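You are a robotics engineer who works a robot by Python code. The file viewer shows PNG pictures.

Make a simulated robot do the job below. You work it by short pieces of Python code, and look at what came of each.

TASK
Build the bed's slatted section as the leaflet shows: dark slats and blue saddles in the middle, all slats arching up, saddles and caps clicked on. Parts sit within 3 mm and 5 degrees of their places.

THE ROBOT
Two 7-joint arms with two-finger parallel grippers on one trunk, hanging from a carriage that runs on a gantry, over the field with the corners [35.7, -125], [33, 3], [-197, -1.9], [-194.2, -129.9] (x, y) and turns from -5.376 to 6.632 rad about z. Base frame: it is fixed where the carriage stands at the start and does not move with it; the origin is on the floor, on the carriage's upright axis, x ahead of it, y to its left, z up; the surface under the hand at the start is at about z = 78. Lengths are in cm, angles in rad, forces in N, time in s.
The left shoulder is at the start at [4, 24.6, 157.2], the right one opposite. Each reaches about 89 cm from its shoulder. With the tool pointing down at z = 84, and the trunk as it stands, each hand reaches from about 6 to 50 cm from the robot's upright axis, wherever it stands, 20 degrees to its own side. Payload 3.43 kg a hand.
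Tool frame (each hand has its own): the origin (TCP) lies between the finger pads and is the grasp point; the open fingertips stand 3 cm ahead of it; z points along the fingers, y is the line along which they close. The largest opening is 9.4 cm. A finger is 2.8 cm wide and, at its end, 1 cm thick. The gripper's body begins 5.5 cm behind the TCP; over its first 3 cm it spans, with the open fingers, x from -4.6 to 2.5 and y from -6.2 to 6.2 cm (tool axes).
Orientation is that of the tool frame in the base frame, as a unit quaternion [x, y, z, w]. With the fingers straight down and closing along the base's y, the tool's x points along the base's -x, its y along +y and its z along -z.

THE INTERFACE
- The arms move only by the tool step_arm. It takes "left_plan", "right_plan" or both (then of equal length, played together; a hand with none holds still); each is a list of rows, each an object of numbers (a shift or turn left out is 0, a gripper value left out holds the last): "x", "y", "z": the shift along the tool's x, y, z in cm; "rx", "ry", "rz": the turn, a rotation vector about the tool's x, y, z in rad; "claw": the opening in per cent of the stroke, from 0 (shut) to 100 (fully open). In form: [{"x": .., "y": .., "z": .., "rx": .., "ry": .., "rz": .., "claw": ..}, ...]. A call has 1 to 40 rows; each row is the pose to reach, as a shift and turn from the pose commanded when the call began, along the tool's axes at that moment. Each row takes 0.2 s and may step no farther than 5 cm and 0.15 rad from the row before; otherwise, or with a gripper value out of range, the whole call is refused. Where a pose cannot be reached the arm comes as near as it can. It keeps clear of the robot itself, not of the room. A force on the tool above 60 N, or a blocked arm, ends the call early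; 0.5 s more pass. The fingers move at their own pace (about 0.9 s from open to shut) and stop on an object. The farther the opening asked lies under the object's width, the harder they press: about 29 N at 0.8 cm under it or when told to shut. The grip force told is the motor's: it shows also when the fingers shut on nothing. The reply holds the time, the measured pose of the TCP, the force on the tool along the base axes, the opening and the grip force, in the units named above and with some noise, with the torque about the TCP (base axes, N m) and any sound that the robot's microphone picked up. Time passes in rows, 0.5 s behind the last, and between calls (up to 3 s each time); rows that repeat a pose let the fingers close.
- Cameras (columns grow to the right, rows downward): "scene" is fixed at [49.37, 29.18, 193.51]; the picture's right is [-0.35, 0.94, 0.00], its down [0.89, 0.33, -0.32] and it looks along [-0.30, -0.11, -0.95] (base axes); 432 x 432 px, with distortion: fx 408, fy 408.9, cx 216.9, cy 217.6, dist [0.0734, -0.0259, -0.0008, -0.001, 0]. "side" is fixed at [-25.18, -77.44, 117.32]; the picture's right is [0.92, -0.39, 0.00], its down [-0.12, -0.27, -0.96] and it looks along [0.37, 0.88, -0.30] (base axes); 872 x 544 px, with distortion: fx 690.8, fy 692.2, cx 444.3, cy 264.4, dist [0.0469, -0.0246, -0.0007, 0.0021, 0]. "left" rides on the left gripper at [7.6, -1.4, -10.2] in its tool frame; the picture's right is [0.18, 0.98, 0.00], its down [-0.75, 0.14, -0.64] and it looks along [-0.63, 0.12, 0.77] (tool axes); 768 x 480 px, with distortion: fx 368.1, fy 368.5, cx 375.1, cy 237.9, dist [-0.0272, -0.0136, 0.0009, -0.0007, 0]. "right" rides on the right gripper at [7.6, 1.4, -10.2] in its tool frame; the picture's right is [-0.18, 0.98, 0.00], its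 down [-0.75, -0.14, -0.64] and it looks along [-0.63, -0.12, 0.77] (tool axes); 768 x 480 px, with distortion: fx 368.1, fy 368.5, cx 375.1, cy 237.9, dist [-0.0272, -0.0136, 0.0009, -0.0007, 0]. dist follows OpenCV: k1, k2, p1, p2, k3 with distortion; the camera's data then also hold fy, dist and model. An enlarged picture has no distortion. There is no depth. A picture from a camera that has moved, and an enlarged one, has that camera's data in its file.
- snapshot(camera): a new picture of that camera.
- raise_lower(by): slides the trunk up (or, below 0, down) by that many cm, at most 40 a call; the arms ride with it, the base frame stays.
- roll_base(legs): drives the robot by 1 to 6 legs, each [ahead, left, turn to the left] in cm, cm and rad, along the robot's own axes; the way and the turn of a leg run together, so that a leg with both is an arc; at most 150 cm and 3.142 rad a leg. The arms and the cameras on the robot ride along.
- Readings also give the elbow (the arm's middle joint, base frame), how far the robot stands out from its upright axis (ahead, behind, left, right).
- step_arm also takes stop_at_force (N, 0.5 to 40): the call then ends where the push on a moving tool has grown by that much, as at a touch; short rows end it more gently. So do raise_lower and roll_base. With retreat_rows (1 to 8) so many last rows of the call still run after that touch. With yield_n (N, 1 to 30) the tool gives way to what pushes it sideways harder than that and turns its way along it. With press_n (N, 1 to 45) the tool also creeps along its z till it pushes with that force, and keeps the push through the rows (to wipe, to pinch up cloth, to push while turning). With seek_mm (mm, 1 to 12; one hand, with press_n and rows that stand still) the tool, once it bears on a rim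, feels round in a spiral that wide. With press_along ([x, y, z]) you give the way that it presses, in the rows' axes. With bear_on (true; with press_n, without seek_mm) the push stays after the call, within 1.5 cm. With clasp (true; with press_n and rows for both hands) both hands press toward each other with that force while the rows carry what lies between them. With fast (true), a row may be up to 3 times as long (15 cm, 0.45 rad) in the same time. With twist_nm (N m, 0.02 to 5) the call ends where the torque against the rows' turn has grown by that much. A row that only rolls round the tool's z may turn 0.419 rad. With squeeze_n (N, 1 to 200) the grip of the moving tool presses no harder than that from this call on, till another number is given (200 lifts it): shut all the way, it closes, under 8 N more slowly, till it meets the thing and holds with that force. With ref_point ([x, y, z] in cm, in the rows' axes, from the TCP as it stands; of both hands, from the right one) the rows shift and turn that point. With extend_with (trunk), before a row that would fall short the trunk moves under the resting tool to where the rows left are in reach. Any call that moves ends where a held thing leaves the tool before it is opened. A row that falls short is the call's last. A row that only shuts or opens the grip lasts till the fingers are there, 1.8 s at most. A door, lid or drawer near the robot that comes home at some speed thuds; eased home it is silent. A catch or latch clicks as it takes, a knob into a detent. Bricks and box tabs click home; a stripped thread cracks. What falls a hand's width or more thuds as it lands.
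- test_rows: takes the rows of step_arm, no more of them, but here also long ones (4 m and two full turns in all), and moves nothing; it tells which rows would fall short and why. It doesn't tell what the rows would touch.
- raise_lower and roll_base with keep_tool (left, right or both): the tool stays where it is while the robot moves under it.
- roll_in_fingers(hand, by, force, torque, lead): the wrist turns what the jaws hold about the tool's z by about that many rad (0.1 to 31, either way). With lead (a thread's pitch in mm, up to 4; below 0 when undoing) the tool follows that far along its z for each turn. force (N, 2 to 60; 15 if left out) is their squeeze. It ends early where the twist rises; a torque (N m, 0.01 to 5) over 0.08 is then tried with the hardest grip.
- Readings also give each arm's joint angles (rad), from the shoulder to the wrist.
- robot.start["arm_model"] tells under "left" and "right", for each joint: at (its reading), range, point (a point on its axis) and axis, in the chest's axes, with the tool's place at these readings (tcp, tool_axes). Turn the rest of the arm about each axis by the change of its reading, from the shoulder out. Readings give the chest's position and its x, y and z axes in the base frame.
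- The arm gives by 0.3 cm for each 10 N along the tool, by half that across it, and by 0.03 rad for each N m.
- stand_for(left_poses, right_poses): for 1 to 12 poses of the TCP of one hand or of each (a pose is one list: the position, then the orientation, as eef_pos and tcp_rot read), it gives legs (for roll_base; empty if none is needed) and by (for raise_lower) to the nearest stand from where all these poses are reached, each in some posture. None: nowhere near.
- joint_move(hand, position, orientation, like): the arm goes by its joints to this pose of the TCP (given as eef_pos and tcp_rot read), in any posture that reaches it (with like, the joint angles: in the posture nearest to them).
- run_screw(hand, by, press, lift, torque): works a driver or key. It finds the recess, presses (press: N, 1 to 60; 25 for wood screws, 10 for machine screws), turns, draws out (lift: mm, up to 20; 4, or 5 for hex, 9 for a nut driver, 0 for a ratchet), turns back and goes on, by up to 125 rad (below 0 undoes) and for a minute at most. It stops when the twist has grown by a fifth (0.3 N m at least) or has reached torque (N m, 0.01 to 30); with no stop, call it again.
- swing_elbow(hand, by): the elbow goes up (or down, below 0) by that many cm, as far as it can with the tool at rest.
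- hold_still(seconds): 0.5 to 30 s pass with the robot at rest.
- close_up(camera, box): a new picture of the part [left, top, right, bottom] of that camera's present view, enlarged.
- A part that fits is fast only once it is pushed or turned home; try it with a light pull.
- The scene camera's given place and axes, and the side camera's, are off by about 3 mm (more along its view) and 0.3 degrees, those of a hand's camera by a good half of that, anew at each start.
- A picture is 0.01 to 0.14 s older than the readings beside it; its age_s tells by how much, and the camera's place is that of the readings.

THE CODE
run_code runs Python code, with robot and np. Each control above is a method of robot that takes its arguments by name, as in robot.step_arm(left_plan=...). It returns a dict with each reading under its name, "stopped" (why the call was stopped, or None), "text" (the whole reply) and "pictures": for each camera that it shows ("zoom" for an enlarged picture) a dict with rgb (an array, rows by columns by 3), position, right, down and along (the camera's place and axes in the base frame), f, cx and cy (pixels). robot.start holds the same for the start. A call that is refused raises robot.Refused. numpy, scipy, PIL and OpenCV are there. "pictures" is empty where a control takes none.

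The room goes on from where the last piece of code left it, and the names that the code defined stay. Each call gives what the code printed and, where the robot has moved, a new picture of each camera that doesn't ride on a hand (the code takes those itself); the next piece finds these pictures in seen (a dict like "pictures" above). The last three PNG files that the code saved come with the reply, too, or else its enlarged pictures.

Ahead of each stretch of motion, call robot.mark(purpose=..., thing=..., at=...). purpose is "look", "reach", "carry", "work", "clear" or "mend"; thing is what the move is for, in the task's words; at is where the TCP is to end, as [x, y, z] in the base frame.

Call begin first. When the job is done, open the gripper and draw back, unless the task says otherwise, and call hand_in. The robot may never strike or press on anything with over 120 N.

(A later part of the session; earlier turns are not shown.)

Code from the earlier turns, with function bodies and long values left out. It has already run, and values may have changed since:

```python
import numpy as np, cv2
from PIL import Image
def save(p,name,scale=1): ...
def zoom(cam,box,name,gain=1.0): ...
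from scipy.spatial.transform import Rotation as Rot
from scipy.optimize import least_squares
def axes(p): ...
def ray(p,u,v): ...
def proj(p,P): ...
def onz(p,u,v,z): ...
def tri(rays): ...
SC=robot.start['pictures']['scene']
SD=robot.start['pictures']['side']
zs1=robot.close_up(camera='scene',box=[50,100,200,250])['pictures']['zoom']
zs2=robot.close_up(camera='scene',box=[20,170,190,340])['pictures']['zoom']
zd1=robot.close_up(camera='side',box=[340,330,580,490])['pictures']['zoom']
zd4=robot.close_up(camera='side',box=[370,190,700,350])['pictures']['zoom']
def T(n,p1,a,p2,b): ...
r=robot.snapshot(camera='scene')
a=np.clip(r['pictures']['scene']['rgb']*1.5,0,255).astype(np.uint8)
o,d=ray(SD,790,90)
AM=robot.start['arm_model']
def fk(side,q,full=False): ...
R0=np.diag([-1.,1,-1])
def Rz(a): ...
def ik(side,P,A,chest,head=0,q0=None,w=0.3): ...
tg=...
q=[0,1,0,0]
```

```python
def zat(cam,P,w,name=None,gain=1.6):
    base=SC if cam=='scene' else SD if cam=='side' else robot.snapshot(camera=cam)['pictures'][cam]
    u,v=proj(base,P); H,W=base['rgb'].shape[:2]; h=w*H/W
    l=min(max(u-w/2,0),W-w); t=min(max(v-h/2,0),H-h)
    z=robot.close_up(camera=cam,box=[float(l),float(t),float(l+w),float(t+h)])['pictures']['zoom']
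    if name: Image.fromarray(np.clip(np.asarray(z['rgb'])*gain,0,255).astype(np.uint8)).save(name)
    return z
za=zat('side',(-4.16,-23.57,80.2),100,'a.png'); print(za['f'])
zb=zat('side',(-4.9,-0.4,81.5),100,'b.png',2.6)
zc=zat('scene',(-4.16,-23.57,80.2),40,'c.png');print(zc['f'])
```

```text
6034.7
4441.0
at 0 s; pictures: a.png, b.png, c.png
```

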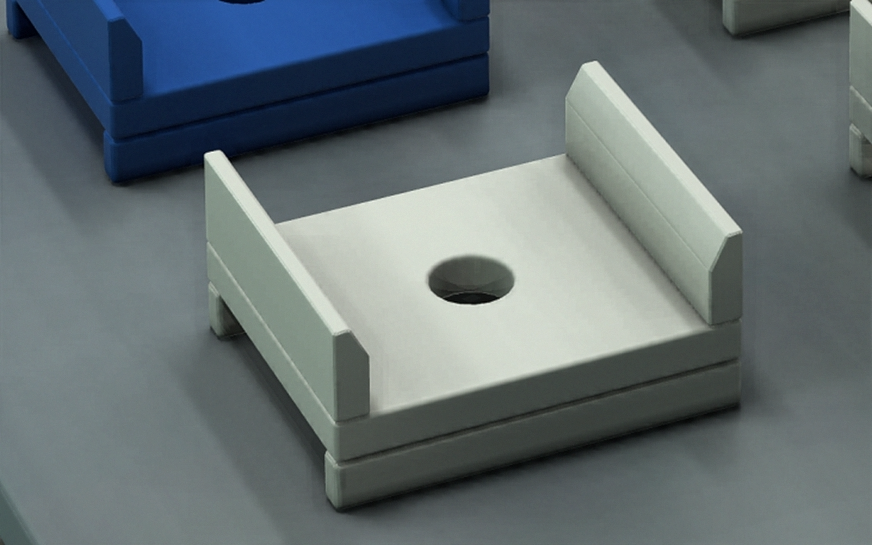

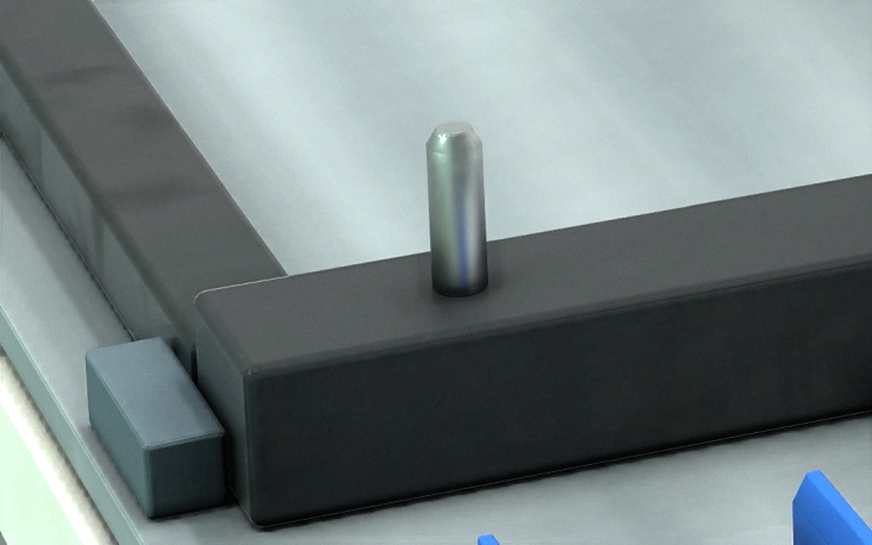

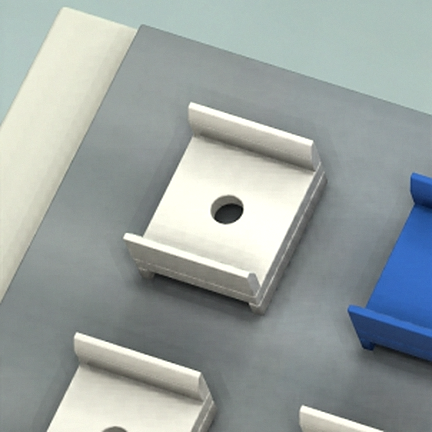

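```python
zf=onz(za,471,279,80.15); print('hole',zf, 'dia',np.linalg.norm(onz(za,428,280,80.15)-onz(za,515,278,80.15)))
def onplane(p,u,v,P0,n):
    o,d=ray(p,u,v); n=np.array(n,float); return o+d*((np.array(P0)-o)@n)/(d@n)
A=onz(za,336,423,80.15);B=onz(za,742,321,80.15);C=onz(za,207,241,80.15);print(A,B,C,np.linalg.norm(A-B),np.linalg.norm(A-C))
for n,uv in [('top',(335,334)),('bot',(338,510)),('skirt top',(337,464)),('wall in',(369,416)),('r in',(711,326)),('r top',(741,233)),('rbot',(740,408))]: print(n,onplane(za,*uv,A,(0,1,0)))
P=np.array([-4.9,-0.456,83.8]);n=axes(zb)[2].copy();n[2]=0
for nn,uv in [('ptop',(453,127)),('pl',(427,150)),('pr',(484,150)),('tl',(436,127)),('tr',(471,127)),('base',(460,285))]: print(nn,onplane(zb,*uv,P,(0.26,0.96,0)))
zr=onplane(zb,460,285,P,(0.26,0.96,0))[2]
A=onz(zb,248,374,zr);print(A,onz(zb,194,295,zr),onplane(zb,255,527,A,(0,1,0)))
# slat profile
for i,uv in enumerate([(487,419),(549,408),(439,391),(498,380)]): print(onz(zd4,*uv,81.12))
Rs=Rz(np.pi/2)@R0; Rs2=Rz(-np.pi/2)@R0
tg2=[('w1',(-4.2,-23.5,82),R0),('b3',(11.7,-16.3,82),R0),('c4',(27,-22.7,82),R0),('c7',(37.7,-5,82),R0),('pR1',(-4.9,-.4,84),R0),('pR4',(17.6,0,84),R0),('pL1',(-6.1,63.6,84),R0),('pL4',(16.3,64,84),R0),('s4',(41.7,32.4,84),Rs),('s1',(-5.5,31.6,89),Rs),('s4-',(41.7,32.4,84),Rs2),('s1-',(-5.5,31.6,89),Rs2)]
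for chest,head in [((-25,-4,135),-0.35),((-28,-3,134),-0.5),((-22,-4,136),-0.25)]:
    print(chest,head)
    for n,P,A in tg2:
        q,e,mg,pts=ik('left',P,A,chest,head); print('  ',n,q.round(2),round(e,2),round(mg,2),pts[3].round(0))
```

```text
hole [ -3.822 -23.764  80.15 ] dia 0.9538553193595217
[ -6.139 -25.712  80.15 ] [ -1.423 -25.667  80.15 ] [ -6.233 -21.922  80.15 ] 4.716235915751467 3.791812601284795
top [ -6.135 -25.712  81.227]
bot [ -6.131 -25.712  79.084]
skirt top [ -6.135 -25.712  79.649]
wall in [ -5.767 -25.712  80.137]
r in [ -1.812 -25.712  80.215]
r top [ -1.464 -25.712  81.276]
rbot [ -1.459 -25.712  79.1  ]
ptop [-4.599 -0.537 83.752]
pl [-4.964 -0.439 83.422]
pr [-4.193 -0.648 83.375]
tl [-4.829 -0.475 83.766]
tr [-4.356 -0.603 83.737]
base [-4.594 -0.539 81.317]
[-8.096 -2.231 81.317] [-8.163  0.614 81.317] [-8.113 -2.231 78.99 ]
[23.362 -1.839 81.12 ]
[27.176 -1.806 81.12 ]
[23.09   2.601 81.12 ]
[26.903  2.771 81.12 ]
(-25, -4, 135) -0.35
   w1 [ 0.05 -0.07 -1.06  1.56  0.2  -1.64  1.22] 0.0 0.33 [-11.  12. 102.]
   b3 [ 0.08 -0.03 -0.67  1.56  0.31 -1.65  0.71] 0.0 0.36 [ -9.  13. 102.]
   c4 [ 0.62 -0.18 -0.4   0.79 -0.54 -1.4   1.31] 0.0 0.22 [  5.   4. 110.]
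   c7 [ 0.57  0.04 -0.07  0.89 -0.55 -1.44  0.94] 0.0 0.44 [  7.  11. 108.]
   pR1 [-0.31  0.5  -0.95  2.18  0.51 -1.61  0.88] 0.0 0.33 [-15.  33. 105.]
   pR4 [-0.08  0.1  -0.34  1.82  0.49 -1.72  0.22] 0.0 0.28 [-12.  20. 101.]
   pL1 [-0.06  0.21  1.71  1.45  0.27 -1.67 -1.63] 0.0 0.34 [-12.  28. 103.]
   pL4 [ 0.15  0.49  1.27  1.04  0.43 -1.55 -1.38] 0.0 0.46 [ -1.  33. 107.]
   s4 [ 0.55  0.27  0.5   0.89  0.58 -1.48  0.78] 0.0 0.53 [  9.  21. 109.]
   s1 [-0.7  -0.31  0.57  2.37  1.18 -1.73  0.11] 0.0 0.09 [-34.  16. 108.]
   s4- [ 0.5   0.44  0.51  0.83 -0.75 -1.44 -1.13] 0.0 0.57 [  8.  27. 110.]
   s1- [-0.65 -0.39  0.65  2.38  1.04 -1.71 -2.99] 0.0 0.01 [-33.  13. 108.]
(-28, -3, 134) -0.5
   w1 [ 0.06 -0.03 -0.95  1.62  0.31 -1.68  1.14] 0.0 0.33 [-11.  12. 100.]
   b3 [ 0.08  0.01 -0.55  1.61  0.43 -1.68  0.62] 0.0 0.33 [ -9.  13. 100.]
   c4 [ 0.57 -0.1  -0.23  0.91 -0.48 -1.47  1.22] 0.0 0.31 [  4.   3. 107.]
   c7 [ 0.51  0.08  0.11  1.   -0.38 -1.51  0.75] 0.0 0.49 [  6.  10. 106.]
   pR1 [-0.4   0.48 -0.79  2.23  0.54 -1.62  0.87] 0.0 0.29 [-15.  34. 105.]
   pR4 [-0.11  0.11 -0.18  1.86  0.49 -1.75  0.21] 0.0 0.25 [-12.  20. 100.]
   pL1 [-0.11  0.23  1.85  1.43  0.38 -1.69 -1.72] 0.0 0.32 [-11.  28. 102.]
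   pL4 [ 0.07  0.54  1.44  1.01  0.48 -1.56 -1.44] 0.0 0.45 [ -1.  33. 107.]
   s4 [ 0.52  0.37  0.64  0.89  0.68 -1.49  0.67] 0.0 0.51 [  9.  20. 108.]
   s1 [-0.68 -0.36  0.7   2.38  1.21 -1.78  0.11] 0.0 0.04 [-34.  17. 107.]
   s4- [ 0.43  0.5   0.71  0.86 -0.76 -1.47 -1.15] 0.0 0.53 [  8.  26. 109.]
   s1- [-0.66 -0.39  0.73  2.39  1.14 -1.77 -2.99] 0.06 0.01 [-34.  16. 107.]
(-22, -4, 136) -0.25
   w1 [ 0.05 -0.1  -1.16  1.5   0.11 -1.61  1.3 ] 0.0 0.3 [-11.  12. 103.]
   b3 [ 0.07 -0.06 -0.76  1.52  0.15 -1.61  0.86] 0.0 0.34 [ -9.  14. 103.]
   c4 [ 0.64 -0.25 -0.53  0.69 -0.58 -1.33  1.39] 0.0 0.15 [  6.   4. 112.]
   c7 [ 0.58 -0.02 -0.2   0.85 -0.58 -1.4   1.  ] 0.0 0.38 [  8.  12. 109.]
   pR1 [-0.29  0.49 -1.    2.15  0.28 -1.58  1.05] 0.0 0.37 [-16.  34. 106.]
   pR4 [-0.08  0.1  -0.46  1.79  0.45 -1.69  0.27] 0.0 0.31 [-11.  21. 102.]
   pL1 [-0.03  0.17  1.64  1.48  0.2  -1.65 -1.59] 0.0 0.35 [-11.  28. 103.]
   pL4 [ 0.19  0.43  1.17  1.08  0.45 -1.54 -1.4 ] 0.0 0.47 [ -1.  33. 107.]
   s4 [ 0.55  0.19  0.42  0.9   0.64 -1.46  0.73] 0.0 0.55 [  9.  21. 109.]
   s1 [-0.7  -0.32  0.49  2.36  1.2  -1.67  0.04] 0.0 0.08 [-33.  15. 109.]
   s4- [ 0.51  0.38  0.4   0.85 -0.79 -1.42 -1.07] 0.0 0.59 [  8.  28. 110.]
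   s1- [-0.68 -0.39  0.56  2.37  1.01 -1.66 -2.99] 0.11 0.01 [-32.  12. 109.]
at 0 s; pictures: none, as the robot has not moved
```

```python
import time
t0=time.time()
ps=[robot.snapshot(camera='left')['pictures']['left'] for i in range(6)]
print(time.time()-t0)
for p in ps: print(p['position'],p['right'],p['along'])
last={}; cmd={}
def meas(r,s): return np.array(r[s+'_eef_pos'],float),Rot.from_quat(r[s+'_tcp_rot']).as_matrix()
def upd(r,sync=()):
    last.clear(); last.update(r)
    for s in sync: cmd[s]=meas(r,s)
def brief(r,sides=('left',)):
    print('t',r.get('clock'),'stopped:',r['stopped'])
    for s in sides:
        P,A=meas(r,s); e=Rot.from_matrix(A@cmd[s][1].T).as_rotvec()
        print(' ',s,P,'dP',P-cmd[s][0],'dR',e,'F',r[s+'_wrist_force'],'M',r[s+'_moment'],'w',r[s+'_width'],r[s+'_gripper_force'])
    known=('clock','left_','right_','trunk travel','robot x','stands out','chest ')
    for l in r['text'].split('\n'):
        if l and not l.startswith(known): print('  >',l)
from scipy.spatial.transform import Slerp
def path(s,wps,step=4.0,rstep=0.12,blend=4.0,n=None,ease=True):
    """wps: list of (P,R or None,claw or None). Corners are rounded; returns absolute poses per row."""
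    P=[cmd[s][0]];A=[cmd[s][1]];C=[None]
    for w in wps:
        P.append(np.array(w[0],float));A.append(A[-1] if len(w)<2 or w[1] is None else w[1]);C.append(w[2] if len(w)>2 else None)
    P=np.array(P); 
    d=np.array([max(np.linalg.norm(P[i+1]-P[i]),Rot.from_matrix(A[i+1]@A[i].T).magnitude()*step/rstep,1e-4) for i in range(len(P)-1)])
    S=np.r_[0,np.cumsum(d)]; L=S[-1]; sl=Slerp(S,Rot.from_matrix(np.array(A)))
    def pos(x):
        for i in range(1,len(P)-1):
            b=min(blend,d[i-1]*.5,d[i]*.5)
            if abs(x-S[i])<b:
                u=(x-S[i]+b)/(2*b); a=P[i]+(P[i-1]-P[i])*b/d[i-1]; c=P[i]+(P[i+1]-P[i])*b/d[i]
                return (1-u)**2*a+2*u*(1-u)*P[i]+u*u*c
        return np.array([np.interp(x,S,P[:,k]) for k in range(3)])
    if n is None: n=int(np.ceil(L/step+(1.6 if ease else 0)-1e-6)); n=max(n,1)
    w=np.ones(n)
    if ease and n>=3:
        w[0]=0.55;w[-1]=0.3;w[-2]=0.7
    xs=np.cumsum(w)/w.sum()*L; xs[-1]=L
    out=[]
    for x in xs:
        i=min(np.searchsorted(S,x-1e-9),len(S)-1); cl=[c for c in C[:i+1] if c is not None]
        out.append((pos(x),sl(min(x,L)).as_matrix(),cl[-1] if cl else None))
    return out
def rows(s,poses):
    P0,A0=cmd[s]; o=[]
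    for P,A,c in poses:
        t=A0.T@(P-P0); rv=Rot.from_matrix(A0.T@A).as_rotvec()
        d=dict(zip(('x','y','z','rx','ry','rz'),[round(float(v),5) for v in np.r_[t,rv]]))
        if c is not None: d['claw']=float(c)
        o.append(d)
    return o
def run(plans,quiet=False,**kw):
    r=robot.step_arm(**{s+'_plan':rows(s,p) for s,p in plans.items()},**kw)
    upd(r)
    for s,p in plans.items():
        cmd[s]=meas(r,s) if (r['stopped'] or 'press_n' in kw or 'yield_n' in kw) else (p[-1][0].copy(),p[-1][1].copy())
    if not quiet: brief(r,tuple(plans))
    return r
def test(plans): print(robot.test_rows(**{s+'_plan':rows(s,p) for s,p in plans.items()})['text'])
def pct(w): return float(np.clip(w/9.4*100,0,100))
upd(robot.start,('left','right'))
```

```text
4.153866767883301
[ 46.57  23.72 121.14] [-0.184  0.983 -0.001] [ 0.631  0.118 -0.767]
[ 46.57  23.72 121.14] [-0.184  0.983 -0.001] [ 0.631  0.118 -0.767]
[ 46.57  23.72 121.14] [-0.184  0.983 -0.001] [ 0.631  0.118 -0.767]
[ 46.57  23.72 121.14] [-0.184  0.983 -0.001] [ 0.631  0.118 -0.767]
[ 46.57  23.72 121.14] [-0.184  0.983 -0.001] [ 0.631  0.118 -0.767]
[ 46.57  23.72 121.14] [-0.184  0.983 -0.001] [ 0.631  0.118 -0.767]
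at 0 s; pictures: none, as the robot has not moved
```

```python
robot.mark(purpose='reach',thing='blue saddle',at=[11.6,-9.3,82])
r=robot.roll_base(legs=[[-25,0,0],[0,-4,-0.3]]); print(r['text']); upd(r,('left','right'))
pl=robot.snapshot(camera='left')['pictures']['left']; pr=robot.snapshot(camera='right')['pictures']['right']
save(pl,'l.png');save(pr,'r.png')
LOG=[('left',pl,meas(r,'left')),('right',pr,meas(r,'right'))]
for s,p,(P,A) in LOG: print(s,A.T@(p['position']-P),axes(p)@A)
```

```text
clock: 3.0
left_eef_pos: [33.68, 4.67, 110.99]
left_tcp_rot: [0.144, 0.99, 0.0, 0.0]
left_wrist_force: [-0.2, -0.3, 0.1]
left_moment: [-0.01, -0.01, 0.0]
left_width: 9.4
left_gripper_force: 0.0
left_joint angles: [0.337, 0.002, 0.014, 1.422, -0.017, -1.759, 0.005]
left_elbow: [-1.11, 14.42, 126.11]
right_eef_pos: [19.09, -26.68, 110.35]
right_tcp_rot: [0.142, 0.99, 0.0, 0.0]
right_wrist_force: [0.1, -0.4, 0.2]
right_moment: [0.0, 0.01, -0.03]
right_width: 9.41
right_gripper_force: 0.1
right_joint angles: [0.25, -0.079, -0.34, 1.511, 0.058, -1.773, 0.293]
right_elbow: [-17.03, -28.26, 125.01]
trunk travel left (down, up): [-72.5, 5.6]
robot x, y, heading: [-25.02, -3.92, -0.288]
stands out: [58.8, 9.4, 31.2, 30.8]
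chest position: [-25.46, -4.07, 157.19]
chest axes: [[0.9592, -0.2827, 0.0], [0.2827, 0.9592, -0.0001], [0.0, 0.0001, 1.0]]
left [  7.753  -1.574 -10.24 ] [[ 0.187  0.982  0.   ]
 [-0.755  0.144 -0.64 ]
 [-0.629  0.119  0.768]]
right [  7.637   1.598 -10.33 ] [[-0.185  0.983 -0.   ]
 [-0.753 -0.142 -0.642]
 [-0.631 -0.119  0.767]]
at 3 s; pictures: scene, side, l.png, r.png
```

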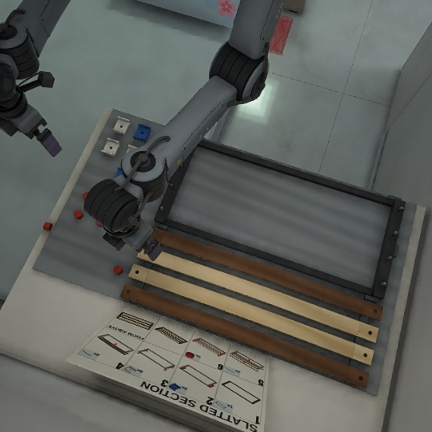

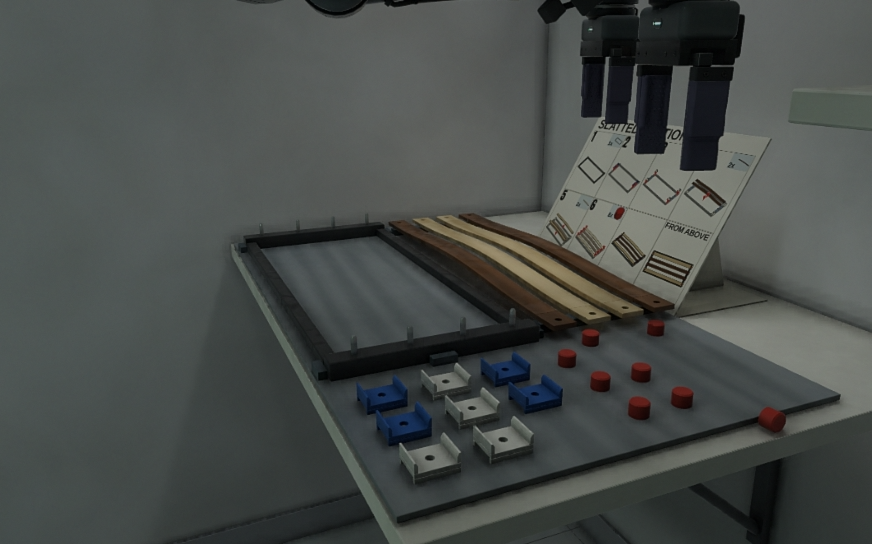

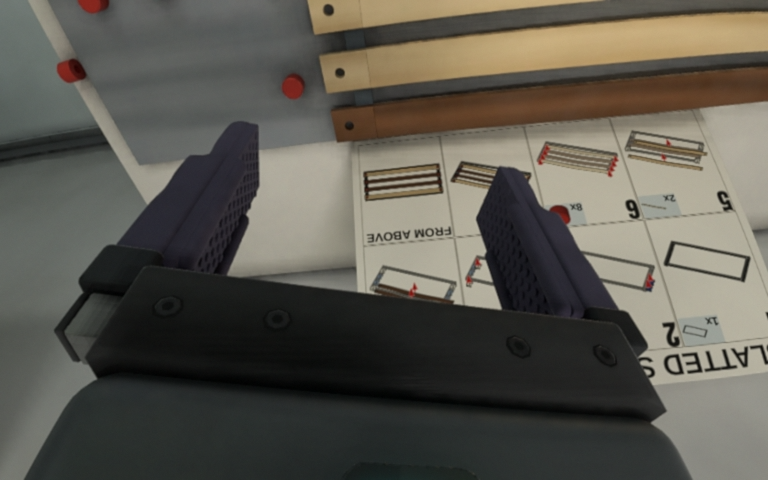

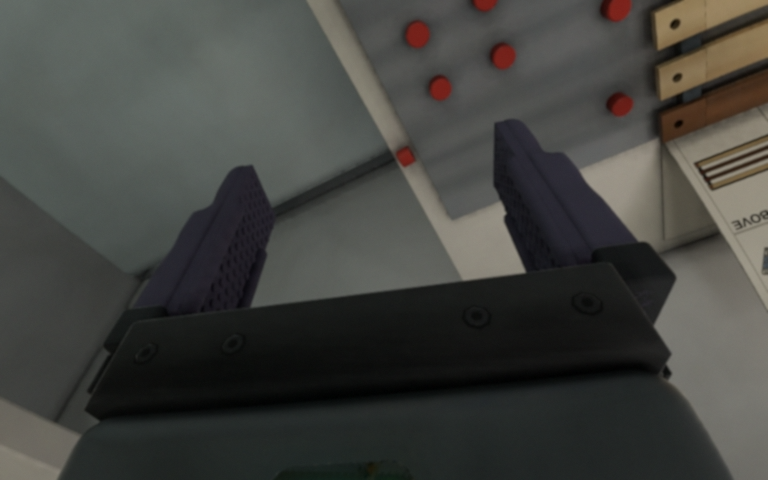

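```python
LC=np.array([33.45,-29.65,79.2])
cap_r=zat('right',LC,90,'a.png'); cap_l=zat('left',LC,90,'b.png'); cap_s=zat('scene',LC,40,'c.png'); cap_d=zat('side',LC,90)
print(tri([ray(pr,405,157),ray(pl,71,71),ray(SD,772,419),ray(SC,47.5,227)]))
for uv in [(0,398),(80,435),(0,443),(65,470)]: print([onz(pr,*uv,z) for z in (114.2,111)])
print('floor corner',onz(pr,143,272,0),onz(pr,0,178,0),onz(pr,385,155,0))
print('behind',[onz(SC,232,25,z) for z in (0,40)],[onz(SC,125,0,z) for z in (0,40)])
```

```text
(array([ 33.219, -29.534,  79.15 ]), [0.038, 0.179, 0.257, 0.221])
[array([ 17.646, -42.544, 114.2  ]), array([ 20.331, -52.195, 111.   ])]
[array([ 21.262, -42.386, 114.2  ]), array([ 25.732, -51.96 , 111.   ])]
[array([ 20.387, -48.062, 114.2  ]), array([ 24.425, -60.438, 111.   ])]
[array([ 24.015, -47.916, 114.2  ]), array([ 29.844, -60.22 , 111.   ])]
floor corner [  71.259 -175.384   -0.   ] [   7.785 -186.141   -0.   ] [ 69.17  -48.008   0.   ]
behind [array([-126.753,  -27.891,    0.   ]), array([-90.347, -16.094,  40.   ])] [array([-120.799,  -93.63 ,    0.   ]), array([-85.624, -68.244,  40.   ])]
at 3 s; pictures: a.png, b.png, c.png
```

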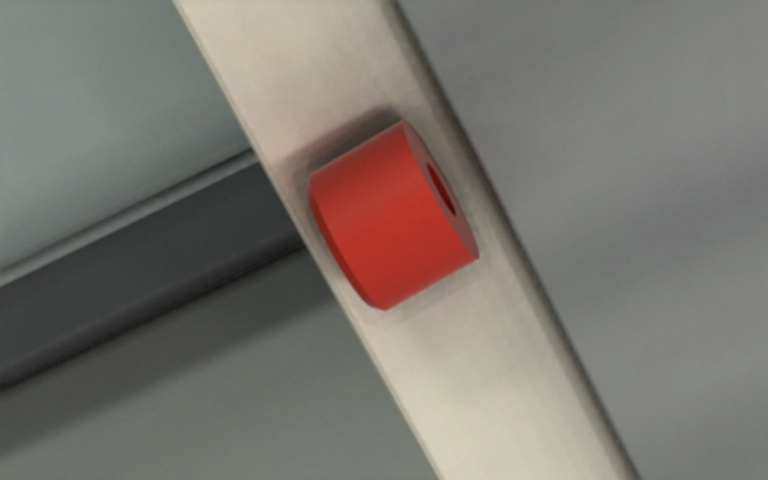

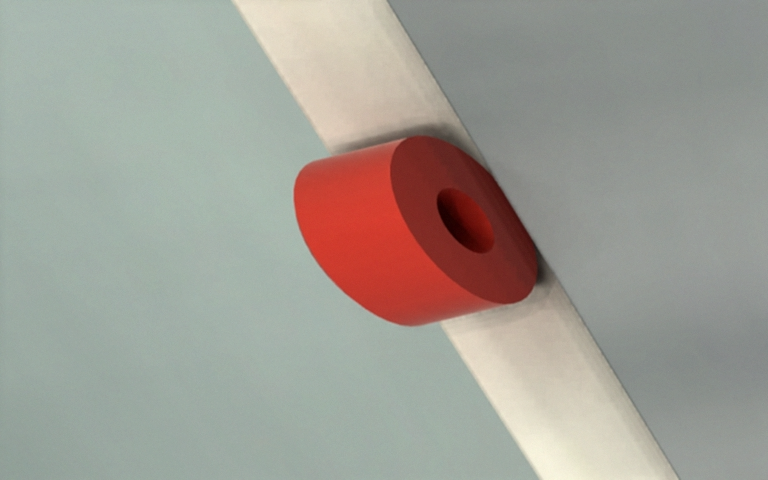

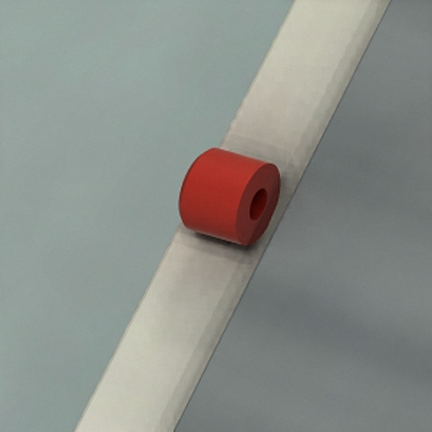

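```python
from scipy.ndimage import map_coordinates, gaussian_filter
from scipy.spatial import ConvexHull
def ring(C,r,dz=0,n=72,A=np.eye(3)):
    t=np.linspace(0,2*np.pi,n,endpoint=False); return np.array(C)+np.stack([r*np.cos(t),r*np.sin(t),0*t+dz],1)@A.T
def resamp(poly,n):
    q=np.r_[poly,poly[:1]]; s=np.r_[0,np.cumsum(np.linalg.norm(np.diff(q,axis=0),axis=1))]
    x=np.linspace(0,s[-1],n,endpoint=False); f=lambda x:np.stack([np.interp(x%s[-1],s,q[:,k]) for k in (0,1)],1)
    pts=f(x); t=f(x+.7)-f(x-.7); t/=np.linalg.norm(t,axis=1)[:,None]; return pts,np.stack([t[:,1],-t[:,0]],1)
CAPR,CAPH=1.1,1.7
def outline(p,kind,C,A=np.eye(3)):
    if kind=='sh': X=ring(C,0.48,A=A)
    elif kind=='lh': X=ring(C,LHR,A=A)
    elif kind=='peg': X=np.r_[ring(C,.24),ring(C,.4,-.33),ring(C,.4,-PEGL)]
    elif kind=='cap': X=np.r_[ring(C,CAPR-.15,0,A=A),ring(C,CAPR,-.15,A=A),ring(C,CAPR,-CAPH,A=A)]
    U=proj(p,X); U=U[ConvexHull(U).vertices]; pts,nr=resamp(U,120)
    if kind=='peg':
        a=proj(p,C);b=proj(p,np.array(C)-[0,0,PEGL]); d=b-a; k=((pts-a)@d)/(d@d)<0.95; pts,nr=pts[k],nr[k]
    return pts,nr
LHR=0.5; PEGL=2.4
def fitshift(p,pts,nr,R,sig=1.2,keep=None):
    I=np.sqrt(np.asarray(p['rgb']).astype(np.float32)+4)
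    gx=np.stack([gaussian_filter(I[...,c],sig,order=(0,1)) for c in range(3)]);gy=np.stack([gaussian_filter(I[...,c],sig,order=(1,0)) for c in range(3)])
    def g(Q,N):
        co=[Q[...,1],Q[...,0]]
        return np.sqrt(sum((map_coordinates(gx[c],co,order=1)*N[...,0]+map_coordinates(gy[c],co,order=1)*N[...,1])**2 for c in range(3)))
    st=max(1,R/25); a=np.arange(-R,R+1e-6,st); S=np.stack(np.meshgrid(a,a),-1).reshape(-1,2)
    sc=np.sqrt(g(pts[None]+S[:,None],nr[None])).mean(1); sh=S[sc.argmax()].copy()
    for w in (3+st,2.5,2):
        k=np.arange(-w,w+.01,.25); G=g((pts+sh)[:,None]+k[None,:,None]*nr[:,None],nr[:,None]); i=G.argmax(1); ok=(i>0)&(i<len(k)-1); d=k[i]; wt=np.sqrt(np.minimum(G.max(1),np.median(G.max(1))))*ok
        M=np.c_[nr,np.ones(len(nr))]; ww=wt.copy()
        for it in range(4):
            x=np.linalg.lstsq(np.r_[M*ww[:,None],[[0,0,wt.mean()]]],np.r_[d*ww,0],rcond=None)[0]; res=d-M@x; ww=wt/np.sqrt(1+(res/.6)**2)
        sh+=x[:2]
    return sh,float(np.median(np.abs(res[ok]))) if ok.any() else 9,float(ok.mean()),x[2]
TILES=[]
def find(p,kind,C,Rcm=0.7,A=np.eye(3),lab=''):
    pts,nr=outline(p,kind,C,A); s=p['f']/((np.array(C)-p['position'])@axes(p)[2])
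    sh,res,ok,gr=fitshift(p,pts,nr,max(Rcm*s,3),sig=max(1.0,s*0.02)); uv=proj(p,C)+sh
    c=(pts+sh).mean(0); h=max(np.ptp(pts,axis=0).max()*0.9,12); k=80/h
    M=np.array([[k,0,80-k*c[0]],[0,k,80-k*c[1]]]); t=cv2.warpAffine(np.clip(np.asarray(p['rgb'])*1.7,0,255).astype(np.uint8),M,(160,160),flags=cv2.INTER_CUBIC)
    for q in (pts+sh)[::4]: cv2.circle(t,tuple(np.round((M[:,:2]@q+M[:,2])*16).astype(int)),10,(0,255,0),-1,cv2.LINE_AA,4)
    cv2.putText(t,lab,(2,12),0,.45,(255,255,0),1); TILES.append(t)
    return uv,res,ok,gr/s
def sheet(name,w=7):
    T=TILES+[np.zeros((160,160,3),np.uint8)]*((-len(TILES))%w)
    Image.fromarray(np.vstack([np.hstack(T[i:i+w]) for i in range(0,len(T),w)])).save(name); TILES.clear()
F={'w1':('sh',[-4.16,-23.567,80.15]),'b1':('sh',[-4.3,-16.48,80.15]),'b2':('sh',[-4.38,-9.42,80.15]),'w2':('sh',[3.82,-23.4,80.15]),'w3':('sh',[3.71,-16.38,80.15]),'w4':('sh',[3.6,-9.42,80.15]),'b3':('sh',[11.7,-16.26,80.15]),'b4':('sh',[11.55,-9.28,80.15]),
'c1':('cap',[20.94,-22.88,80.55]),'c2':('cap',[20.78,-15.87,80.55]),'c3':('cap',[20.7,-8.93,80.55]),'c4':('cap',[26.93,-22.74,80.55]),'c5':('cap',[26.8,-15.76,80.55]),'c6':('cap',[27.25,-4.55,80.5]),'c7':('cap',[37.74,-5.12,80.5]),
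'pR1':('peg',[-4.9,-.456,83.8]),'pR2':('peg',[2.58,-.3,83.8]),'pR3':('peg',[10.09,-.15,83.8]),'pR4':('peg',[17.58,.01,83.8]),'pL1':('peg',[-6.13,63.62,83.7]),'pL2':('peg',[1.35,63.78,83.7]),'pL3':('peg',[8.83,63.9,83.7]),'pL4':('peg',[16.34,64.04,83.7]),
'hR1':('lh',[24.84,.05,81.1]),'hR2':('lh',[30.66,.12,81.1]),'hR3':('lh',[36.47,.28,81.1]),'hR4':('lh',[42.29,.38,81.1]),'hL1':('lh',[23.65,64.12,81]),'hL2':('lh',[29.52,64.32,81]),'hL3':('lh',[35.3,64.48,81]),'hL4':('lh',[41.16,64.56,81])}
F={k:[a,np.array(b)] for k,(a,b) in F.items()}
OBS=[]  # (cam, pose id, name, normalized xy)
def nrm(p,uv):
    o,d=ray(p,*uv); c=axes(p)@d; return c[:2]/c[2]
ZS={}
for key,P in [('A',(-2,-17,80)),('B',(8,-14,80)),('C',(24,-16,80)),('D',(3,0,82)),('E',(22,0,81)),('G',(36,0,81)),('H',(5,64,82)),('I',(32,64,81))]:
    ZS[key]=zat('side',P,150)
ZS['J']=zat('side',(0,-23,80),150)
def best(pics,C):
    def m(p):
        u,v=proj(p,C);H,W=p['rgb'].shape[:2]; return min(u,W-u,v,H-v)/p['f']
    return max(pics,key=m)
for k,(kind,C) in F.items():
    p=best(ZS.values(),C); uv,res,ok,gr=find(p,kind,C,lab=k); OBS.append(('side',0,k,nrm(p,uv))); print(k,round(res,2),round(ok,2),round(gr,3),end=' | ')
sheet('a.png')
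```

```text
w1 0.25 1.0 -0.003 | b1 0.19 1.0 -0.006 | b2 0.18 1.0 -0.007 | w2 0.2 1.0 -0.003 | w3 0.23 1.0 -0.005 | w4 0.2 1.0 -0.009 | b3 0.14 1.0 -0.008 | b4 0.13 1.0 -0.008 | c1 0.22 0.68 0.022 | c2 0.26 0.72 0.023 | c3 0.36 0.83 0.024 | c4 0.23 0.75 0.019 | c5 0.26 0.74 0.019 | c6 0.38 0.9 0.027 | c7 0.31 0.94 0.024 | pR1 0.19 0.88 -0.007 | pR2 0.19 0.88 -0.004 | pR3 0.13 0.86 -0.003 | pR4 0.29 0.97 0.001 | pL1 0.23 0.96 -0.008 | pL2 0.25 0.97 -0.008 | pL3 0.23 0.97 -0.009 | pL4 0.2 0.96 -0.007 | hR1 0.19 1.0 0.005 | hR2 0.21 1.0 0.005 | hR3 0.3 1.0 0.001 | hR4 0.18 1.0 0.005 | hL1 0.2 1.0 -0.002 | hL2 0.24 1.0 -0.0 | hL3 0.22 1.0 0.0 | hL4 0.21 1.0 0.003 |
at 3 s; pictures: a.png
```

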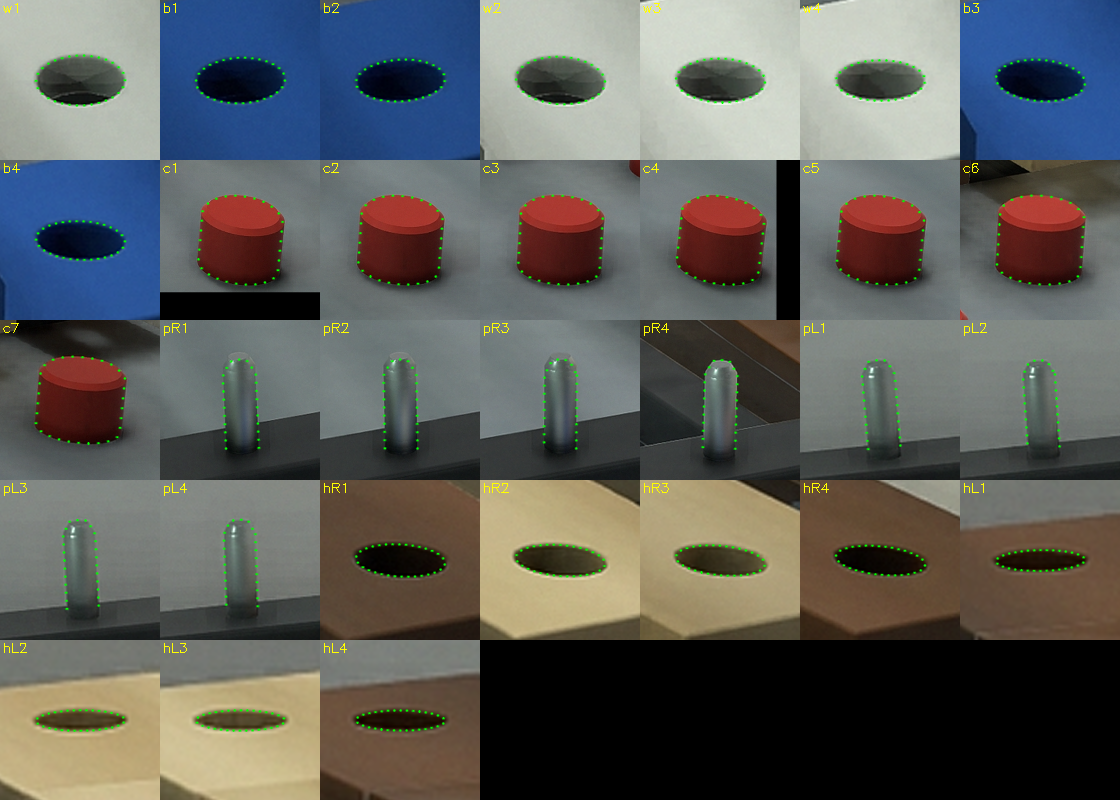

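```python
CAPR,CAPH,PEGL=1.12,1.72,2.45
def outline(p,kind,C,A=np.eye(3)):
    if kind=='sh': X=ring(C,0.475,A=A)
    elif kind=='lh': X=ring(C,LHR,A=A)
    elif kind=='peg': X=np.r_[ring(C,.24),ring(C,.395,-.3),ring(C,.395,-PEGL)]
    elif kind=='cap': X=np.r_[ring(C,CAPR-.15,0,A=A),ring(C,CAPR,-.15,A=A),ring(C,CAPR,-CAPH,A=A)]
    U=proj(p,X); U=U[ConvexHull(U).vertices]; return resamp(U,120)
OBS=[]
def pegtop(p,C,R=0.7,lab=''):
    return find(p,'peg',C,R,lab=lab)
for k,(kind,C) in F.items():
    p=best(ZS.values(),C)
    if kind=='peg':
        uv,res,ok,gr=find(p,kind,C,lab=k)
    else: uv,res,ok,gr=find(p,kind,C,lab=k); TILES.pop()
    OBS.append(('side',0,k,nrm(p,uv)))
ZC={}
for key,P in [('R',(40,0,81)),('L1',(-2,64,82)),('L2',(12,64,82)),('L3',(27,64,81)),('L4',(38,64,81))]: ZC[key]=zat('scene',P,72)
for k,(kind,C) in F.items():
    if k in('c7','hR3','hR4') or 'L' in k: p=best(ZC.values(),C)
    else: p=best([zs1,zs2],C)
    uv,res,ok,gr=find(p,kind,C,lab=k); OBS.append(('scene',0,k,nrm(p,uv)))
sheet('a.png',8)
POSES={}
def handobs(side,names,w=128,R=0.7):
    base=robot.snapshot(camera=side)['pictures'][side]; pid=len(POSES)+1
    POSES[pid]=(side,np.array(base['position']),axes(base),meas(last,side))
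    for k in names:
        kind,C=F[k]; u,v=proj(base,C)
        if not(12<u<756 and 12<v<468): print(k,'out'); continue
        s=base['f']/((C-base['position'])@axes(base)[2])
        p=zat(side,C,max(w,s*8)); uv,res,ok,gr=find(p,kind,C,R,lab=side[0]+k); OBS.append((side,pid,k,nrm(p,uv))); print(k,round(res,2),round(ok,2),round(gr,3),end=' | ')
handobs('left',['c7','hR2','hR3','hR4']); handobs('right',['c1','c4','c5','c7','hR2','hR3','hR4'])
sheet('b.png',6)
```

```text
c7 0.22 0.93 0.023 | hR2 out
hR3 0.16 0.82 0.019 | hR4 0.32 0.92 0.022 | c1 0.21 0.69 0.025 | c4 0.18 0.97 0.022 | c5 0.24 0.89 0.022 | c7 0.52 0.93 0.009 | hR2 0.35 0.93 0.013 | hR3 0.27 0.95 0.01 | hR4 0.17 1.0 0.009 |
at 3 s; pictures: a.png, b.png
```

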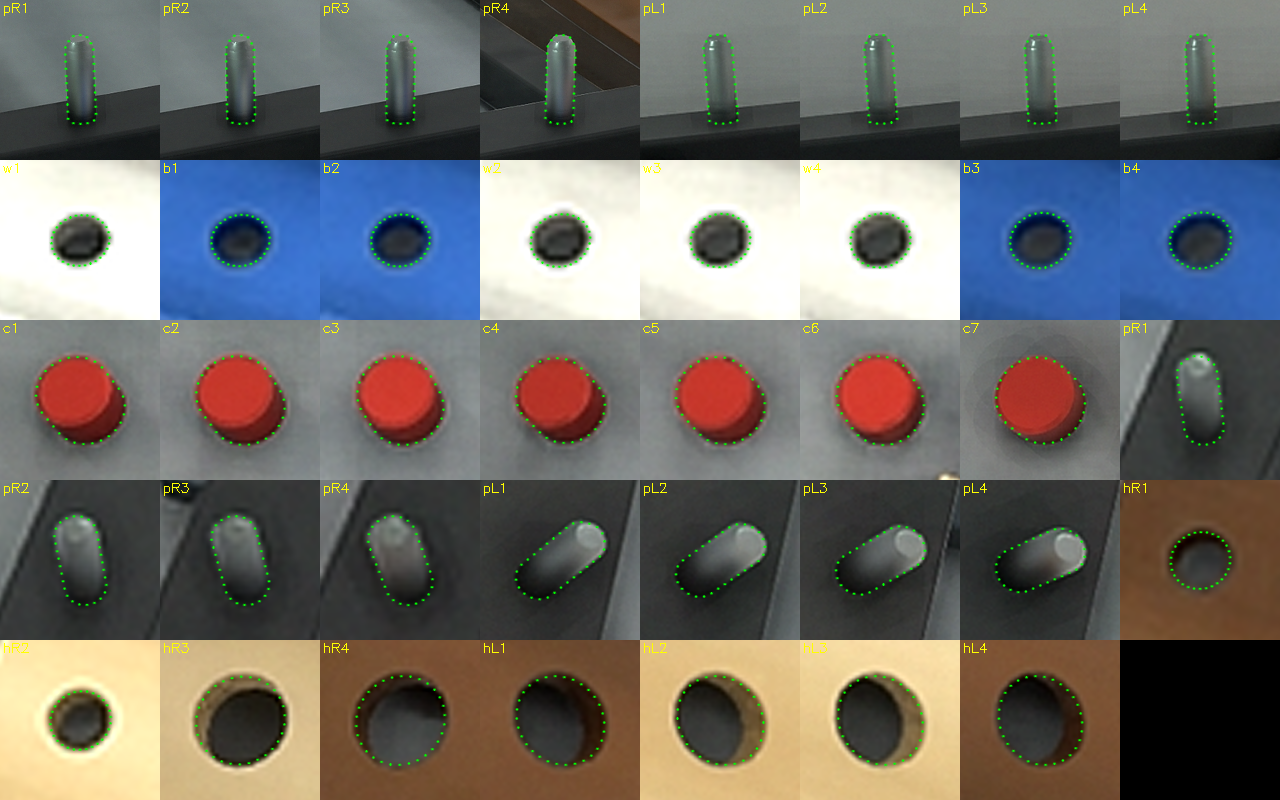

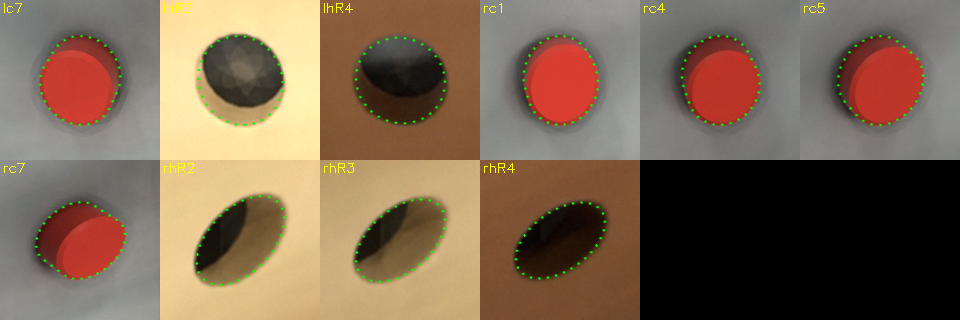

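```python
CAMS=['scene','side','left','right']
CAL={c:np.zeros(6) for c in CAMS}
FIX={'scene':(np.array(zs1['position']),axes(zs1)),'side':(np.array(zd1['position']),axes(zd1))}
PERR={}
EXTRA=[]
def camp(c,pos,R,d):
    return pos+R.T@d[:3], Rot.from_rotvec(d[3:]).as_matrix()@R
def bundle(verbose=True):
    names=[k for k in F if any(o[2]==k for o in OBS)]; ix={k:i for i,k in enumerate(names)}; pids=sorted({o[1] for o in OBS if o[1]}); px={p:i for i,p in enumerate(pids)}
    x0=np.r_[np.concatenate([CAL[c] for c in CAMS]),np.concatenate([PERR.get(p,np.zeros(6)) for p in pids]),np.concatenate([F[k][1] for k in names])]
    n1=24+6*len(pids)
    grp={}
    for o in OBS: grp.setdefault((o[0],o[1]),[]).append(o)
    G=[(c,pid,np.array([ix[o[2]] for o in L]),np.array([o[3] for o in L])) for (c,pid),L in grp.items()]
    def f(x,det=False):
        X=x[n1:].reshape(-1,3); o=[];dd=[]
        for c,pid,ii,m in G:
            d=x[6*CAMS.index(c):][:6]
            if pid: pos,R=POSES[pid][1:3]; d=d+x[24+6*px[pid]:][:6]
            else: pos,R=FIX[c]
            pos,R=camp(c,pos,R,d); q=(X[ii]-pos)@R.T; e=(q[:,:2]/q[:,2:]-m)*q[:,2:]
            o.append((e/(0.03 if c=='scene' else 0.02)).ravel()); dd+= [(c,pid,names[i],ee) for i,ee in zip(ii,e)]
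        if det: return dd
        for i,c in enumerate(CAMS): o.append(x[6*i:6*i+6]/(np.array([.3,.3,.6,.005,.005,.005]) if i<2 else np.array([.17,.17,.25,.003,.003,.003])))
        o.append((x[24:n1].reshape(-1,6)/np.array([.05,.05,.05,.001,.001,.001])).ravel())
        for g in (['w1','w2','w3','w4','b1','b2','b3','b4'],['c%d'%i for i in range(1,8)],[k for k in names if k[:2] in('pR','pL')],[k for k in names if k[:2] in('hR','hL')]):
            z=X[[ix[k] for k in g],2]; o.append((z-z.mean())/0.01)
        Pg=np.array([X[ix['p%s%d'%(s,i)],:2] for s in 'RL' for i in (1,2,3,4)]); Mg=np.array([[7.5*(i-1.5),y] for y in(-32,32) for i in range(4)])
        Pc=Pg-Pg.mean(0); a=np.arctan2((Mg[:,0]*Pc[:,1]-Mg[:,1]*Pc[:,0]).sum(),(Mg*Pc).sum()); o.append(((Pc-Mg@Rz(a)[:2,:2].T)/0.015).ravel())
        for g in EXTRA: o.append(np.atleast_1d(g(X,ix,x)))
        return np.concatenate(o)
    s=least_squares(f,x0,loss='soft_l1',f_scale=2,x_scale='jac'); x=s.x
    for i,c in enumerate(CAMS): CAL[c]=x[6*i:6*i+6]
    for p in pids: PERR[p]=x[24+6*px[p]:][:6]
    for k in names: F[k][1]=x[n1+3*ix[k]:][:3].copy()
    dd=f(x,True)
    if verbose:
        for c in CAMS: print(c,CAL[c][:3],CAL[c][3:]*1000,'rms',np.sqrt(np.mean([e[3]**2 for e in dd if e[0]==c])).round(3))
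        print('bad',[(e[:3],e[3].round(2)) for e in dd if np.abs(e[3]).max()>0.07])
def cal(p,c):
    q=dict(p); pos,R=camp(c,np.array(p['position']),axes(p),CAL[c]); q['position']=pos;q['right'],q['down'],q['along']=R; return q
bundle()
for k in F: print(k,F[k][1],end='; ')
YAW=np.arctan2(*(lambda d:(-d[0],d[1]))(F['pL1'][1]+F['pL4'][1]-F['pR1'][1]-F['pR4'][1])); print('\nyaw',YAW)
RD=Rz(YAW)@R0
pl_=path('left',[([8.5,-9.2,113.0],RD,pct(5.5))],n=22)
pr_=path('right',[([-5,-33,110.4],Rz(-0.8)@R0),([-25,-47,109],Rz(-1.3)@R0),([-37,-57,108],Rz(-1.6)@R0)],n=22,blend=12)
test({'left':pl_,'right':pr_})
print(ik('right',[-37,-57,108],Rz(-1.6)@R0,[-25.2,-4,157.15],-0.288))
```

```text
scene [0.116 0.039 0.398] [3.659 2.121 0.656] rms 0.006
side [-0.053  0.101 -0.012] [-2.399  2.949 -0.83 ] rms 0.003
left [ 0.001  0.066 -0.001] [ 1.109  0.592 -1.15 ] rms 0.005
right [-0.033  0.011 -0.041] [ 1.224 -0.664 -0.471] rms 0.004
bad []
w1 [ -3.926 -23.288  79.972]; b1 [ -4.078 -16.304  79.973]; b2 [-4.228 -9.304 79.973]; w2 [  4.065 -23.117  79.972]; w3 [  3.915 -16.124  79.972]; w4 [ 3.766 -9.14  79.973]; b3 [ 11.907 -15.959  79.973]; b4 [11.75  -8.976 79.974]; c1 [ 21.056 -22.768  80.598]; c2 [ 20.906 -15.771  80.598]; c3 [20.756 -8.779 80.599]; c4 [ 27.049 -22.637  80.598]; c5 [ 26.899 -15.644  80.599]; c6 [27.359 -4.339 80.6  ]; c7 [37.87  -4.895 80.597]; pR1 [-4.866 -0.333 83.841]; pR2 [ 2.626 -0.176 83.843]; pR3 [10.126 -0.013 83.841]; pR4 [17.62   0.143 83.841]; pL1 [-6.23  63.652 83.84 ]; pL2 [ 1.266 63.811 83.84 ]; pL3 [ 8.764 63.972 83.84 ]; pL4 [16.261 64.132 83.839]; hR1 [25.05   0.31  81.073]; hR2 [30.851  0.451 81.072]; hR3 [36.649  0.578 81.071]; hR4 [42.446  0.705 81.07 ]; hL1 [23.696 64.282 81.074]; hL2 [29.488 64.401 81.073]; hL3 [35.285 64.533 81.072]; hL4 [41.084 64.655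 81.073]; 
yaw 0.021282366002166302
right hand would fall short: row 18, 19, 20, 21, 22 (row 18: the arm would meet the robot's body; short by 0.4 cm and 0.0 rad; another posture of the arm reaches the last pose; with extend_with the robot looks for a place from which the rows are in reach)
(array([-0.244, -0.203,  1.212,  1.998,  0.809, -1.79 , -0.701]), np.float64(3.4118533282547605e-05), np.float64(0.19869623451635673), array([[-26.284, -21.743, 157.15 ],
       [-28.358, -28.742, 157.15 ],
       [-30.077, -26.101, 147.487],
       [-34.021, -22.939, 124.106],
       [-31.914, -51.311, 125.3  ],
       [-37.   , -57.   , 127.   ],
       [-37.   , -57.   , 121.5  ]]))
at 3 s; pictures: scene, side
```

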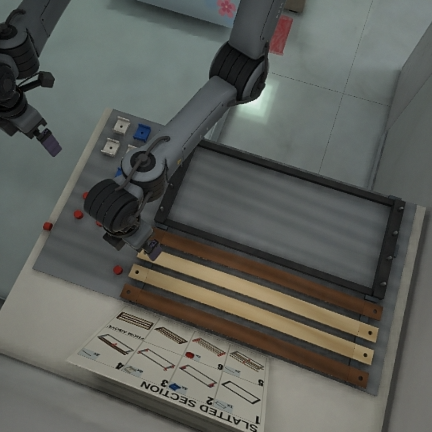

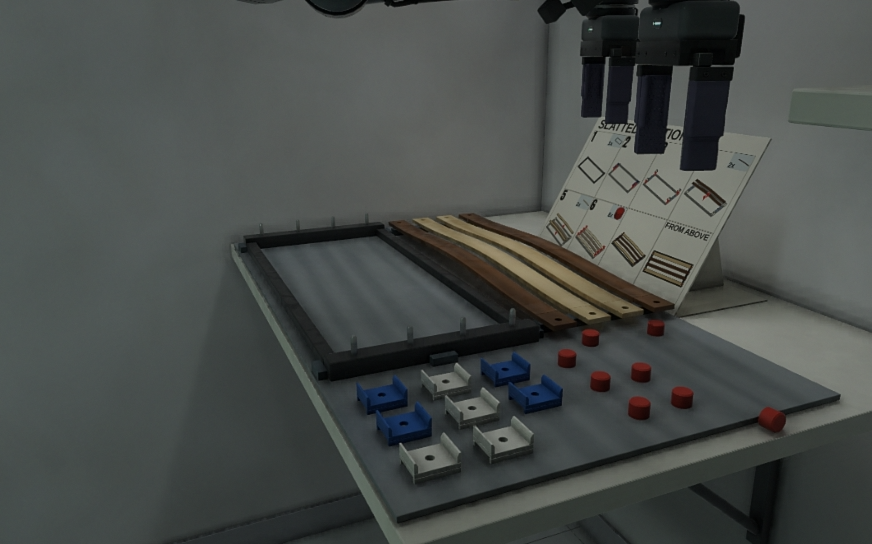

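```python
for end in ([-36,-60,100],[-35,-56,97],[-34,-60,103]):
    pr_=path('right',[([-5,-34,108],Rz(-0.7)@R0),([-22,-50,104],Rz(-1.15)@R0),(end,Rz(-1.45)@R0)],n=22,blend=12)
    test({'left':pl_,'right':pr_})
```

```text
right hand would fall short: row 15 (row 15: the arm would meet the robot's body; short by 3.3 cm and 0.07 rad; another posture of the arm reaches the last pose; with extend_with the robot looks for a place from which the rows are in reach)
right hand would fall short: row 15, 18, 19, 20, 21, 22 (row 15: the arm would meet the robot's body; short by 3.2 cm and 0.052 rad; another posture of the arm reaches the last pose; with extend_with the robot looks for a place from which the rows are in reach)
right hand would fall short: row 15 (row 15: the arm would meet the robot's body; short by 2.0 cm and 0.035 rad; another posture of the arm reaches the last pose; with extend_with the robot looks for a place from which the rows are in reach)
at 3 s; pictures: scene, side
```

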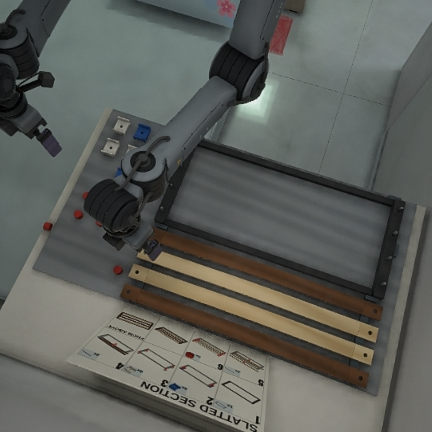

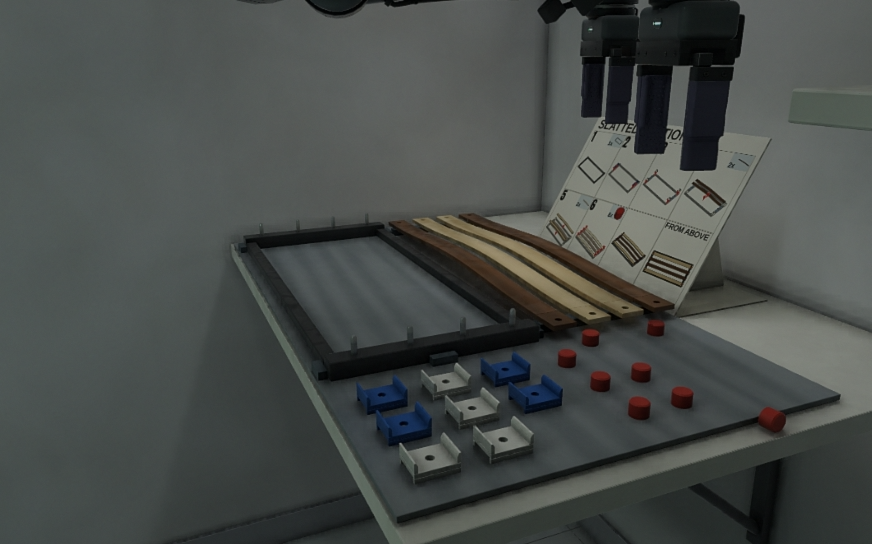

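```python
opts=[
 [([-2,-38,106],Rz(-0.6)@R0),([-14,-58,101],Rz(-1.0)@R0),([-34,-63,99],Rz(-1.4)@R0)],
 [([-2,-38,104],Rz(-0.6)@R0),([-14,-56,97],Rz(-0.9)@R0),([-34,-60,94],Rz(-1.1)@R0)],
 [([-2,-38,106],Rz(-0.5)@R0),([-14,-58,101],Rz(-0.7)@R0),([-35,-62,99],Rz(-0.9)@R0)],
]
for o in opts:
    pr_=path('right',o,n=22,blend=12); test({'left':pl_,'right':pr_})
```

```text
every row is in reach
every row is in reach
every row is in reach
at 3 s; pictures: scene, side
```

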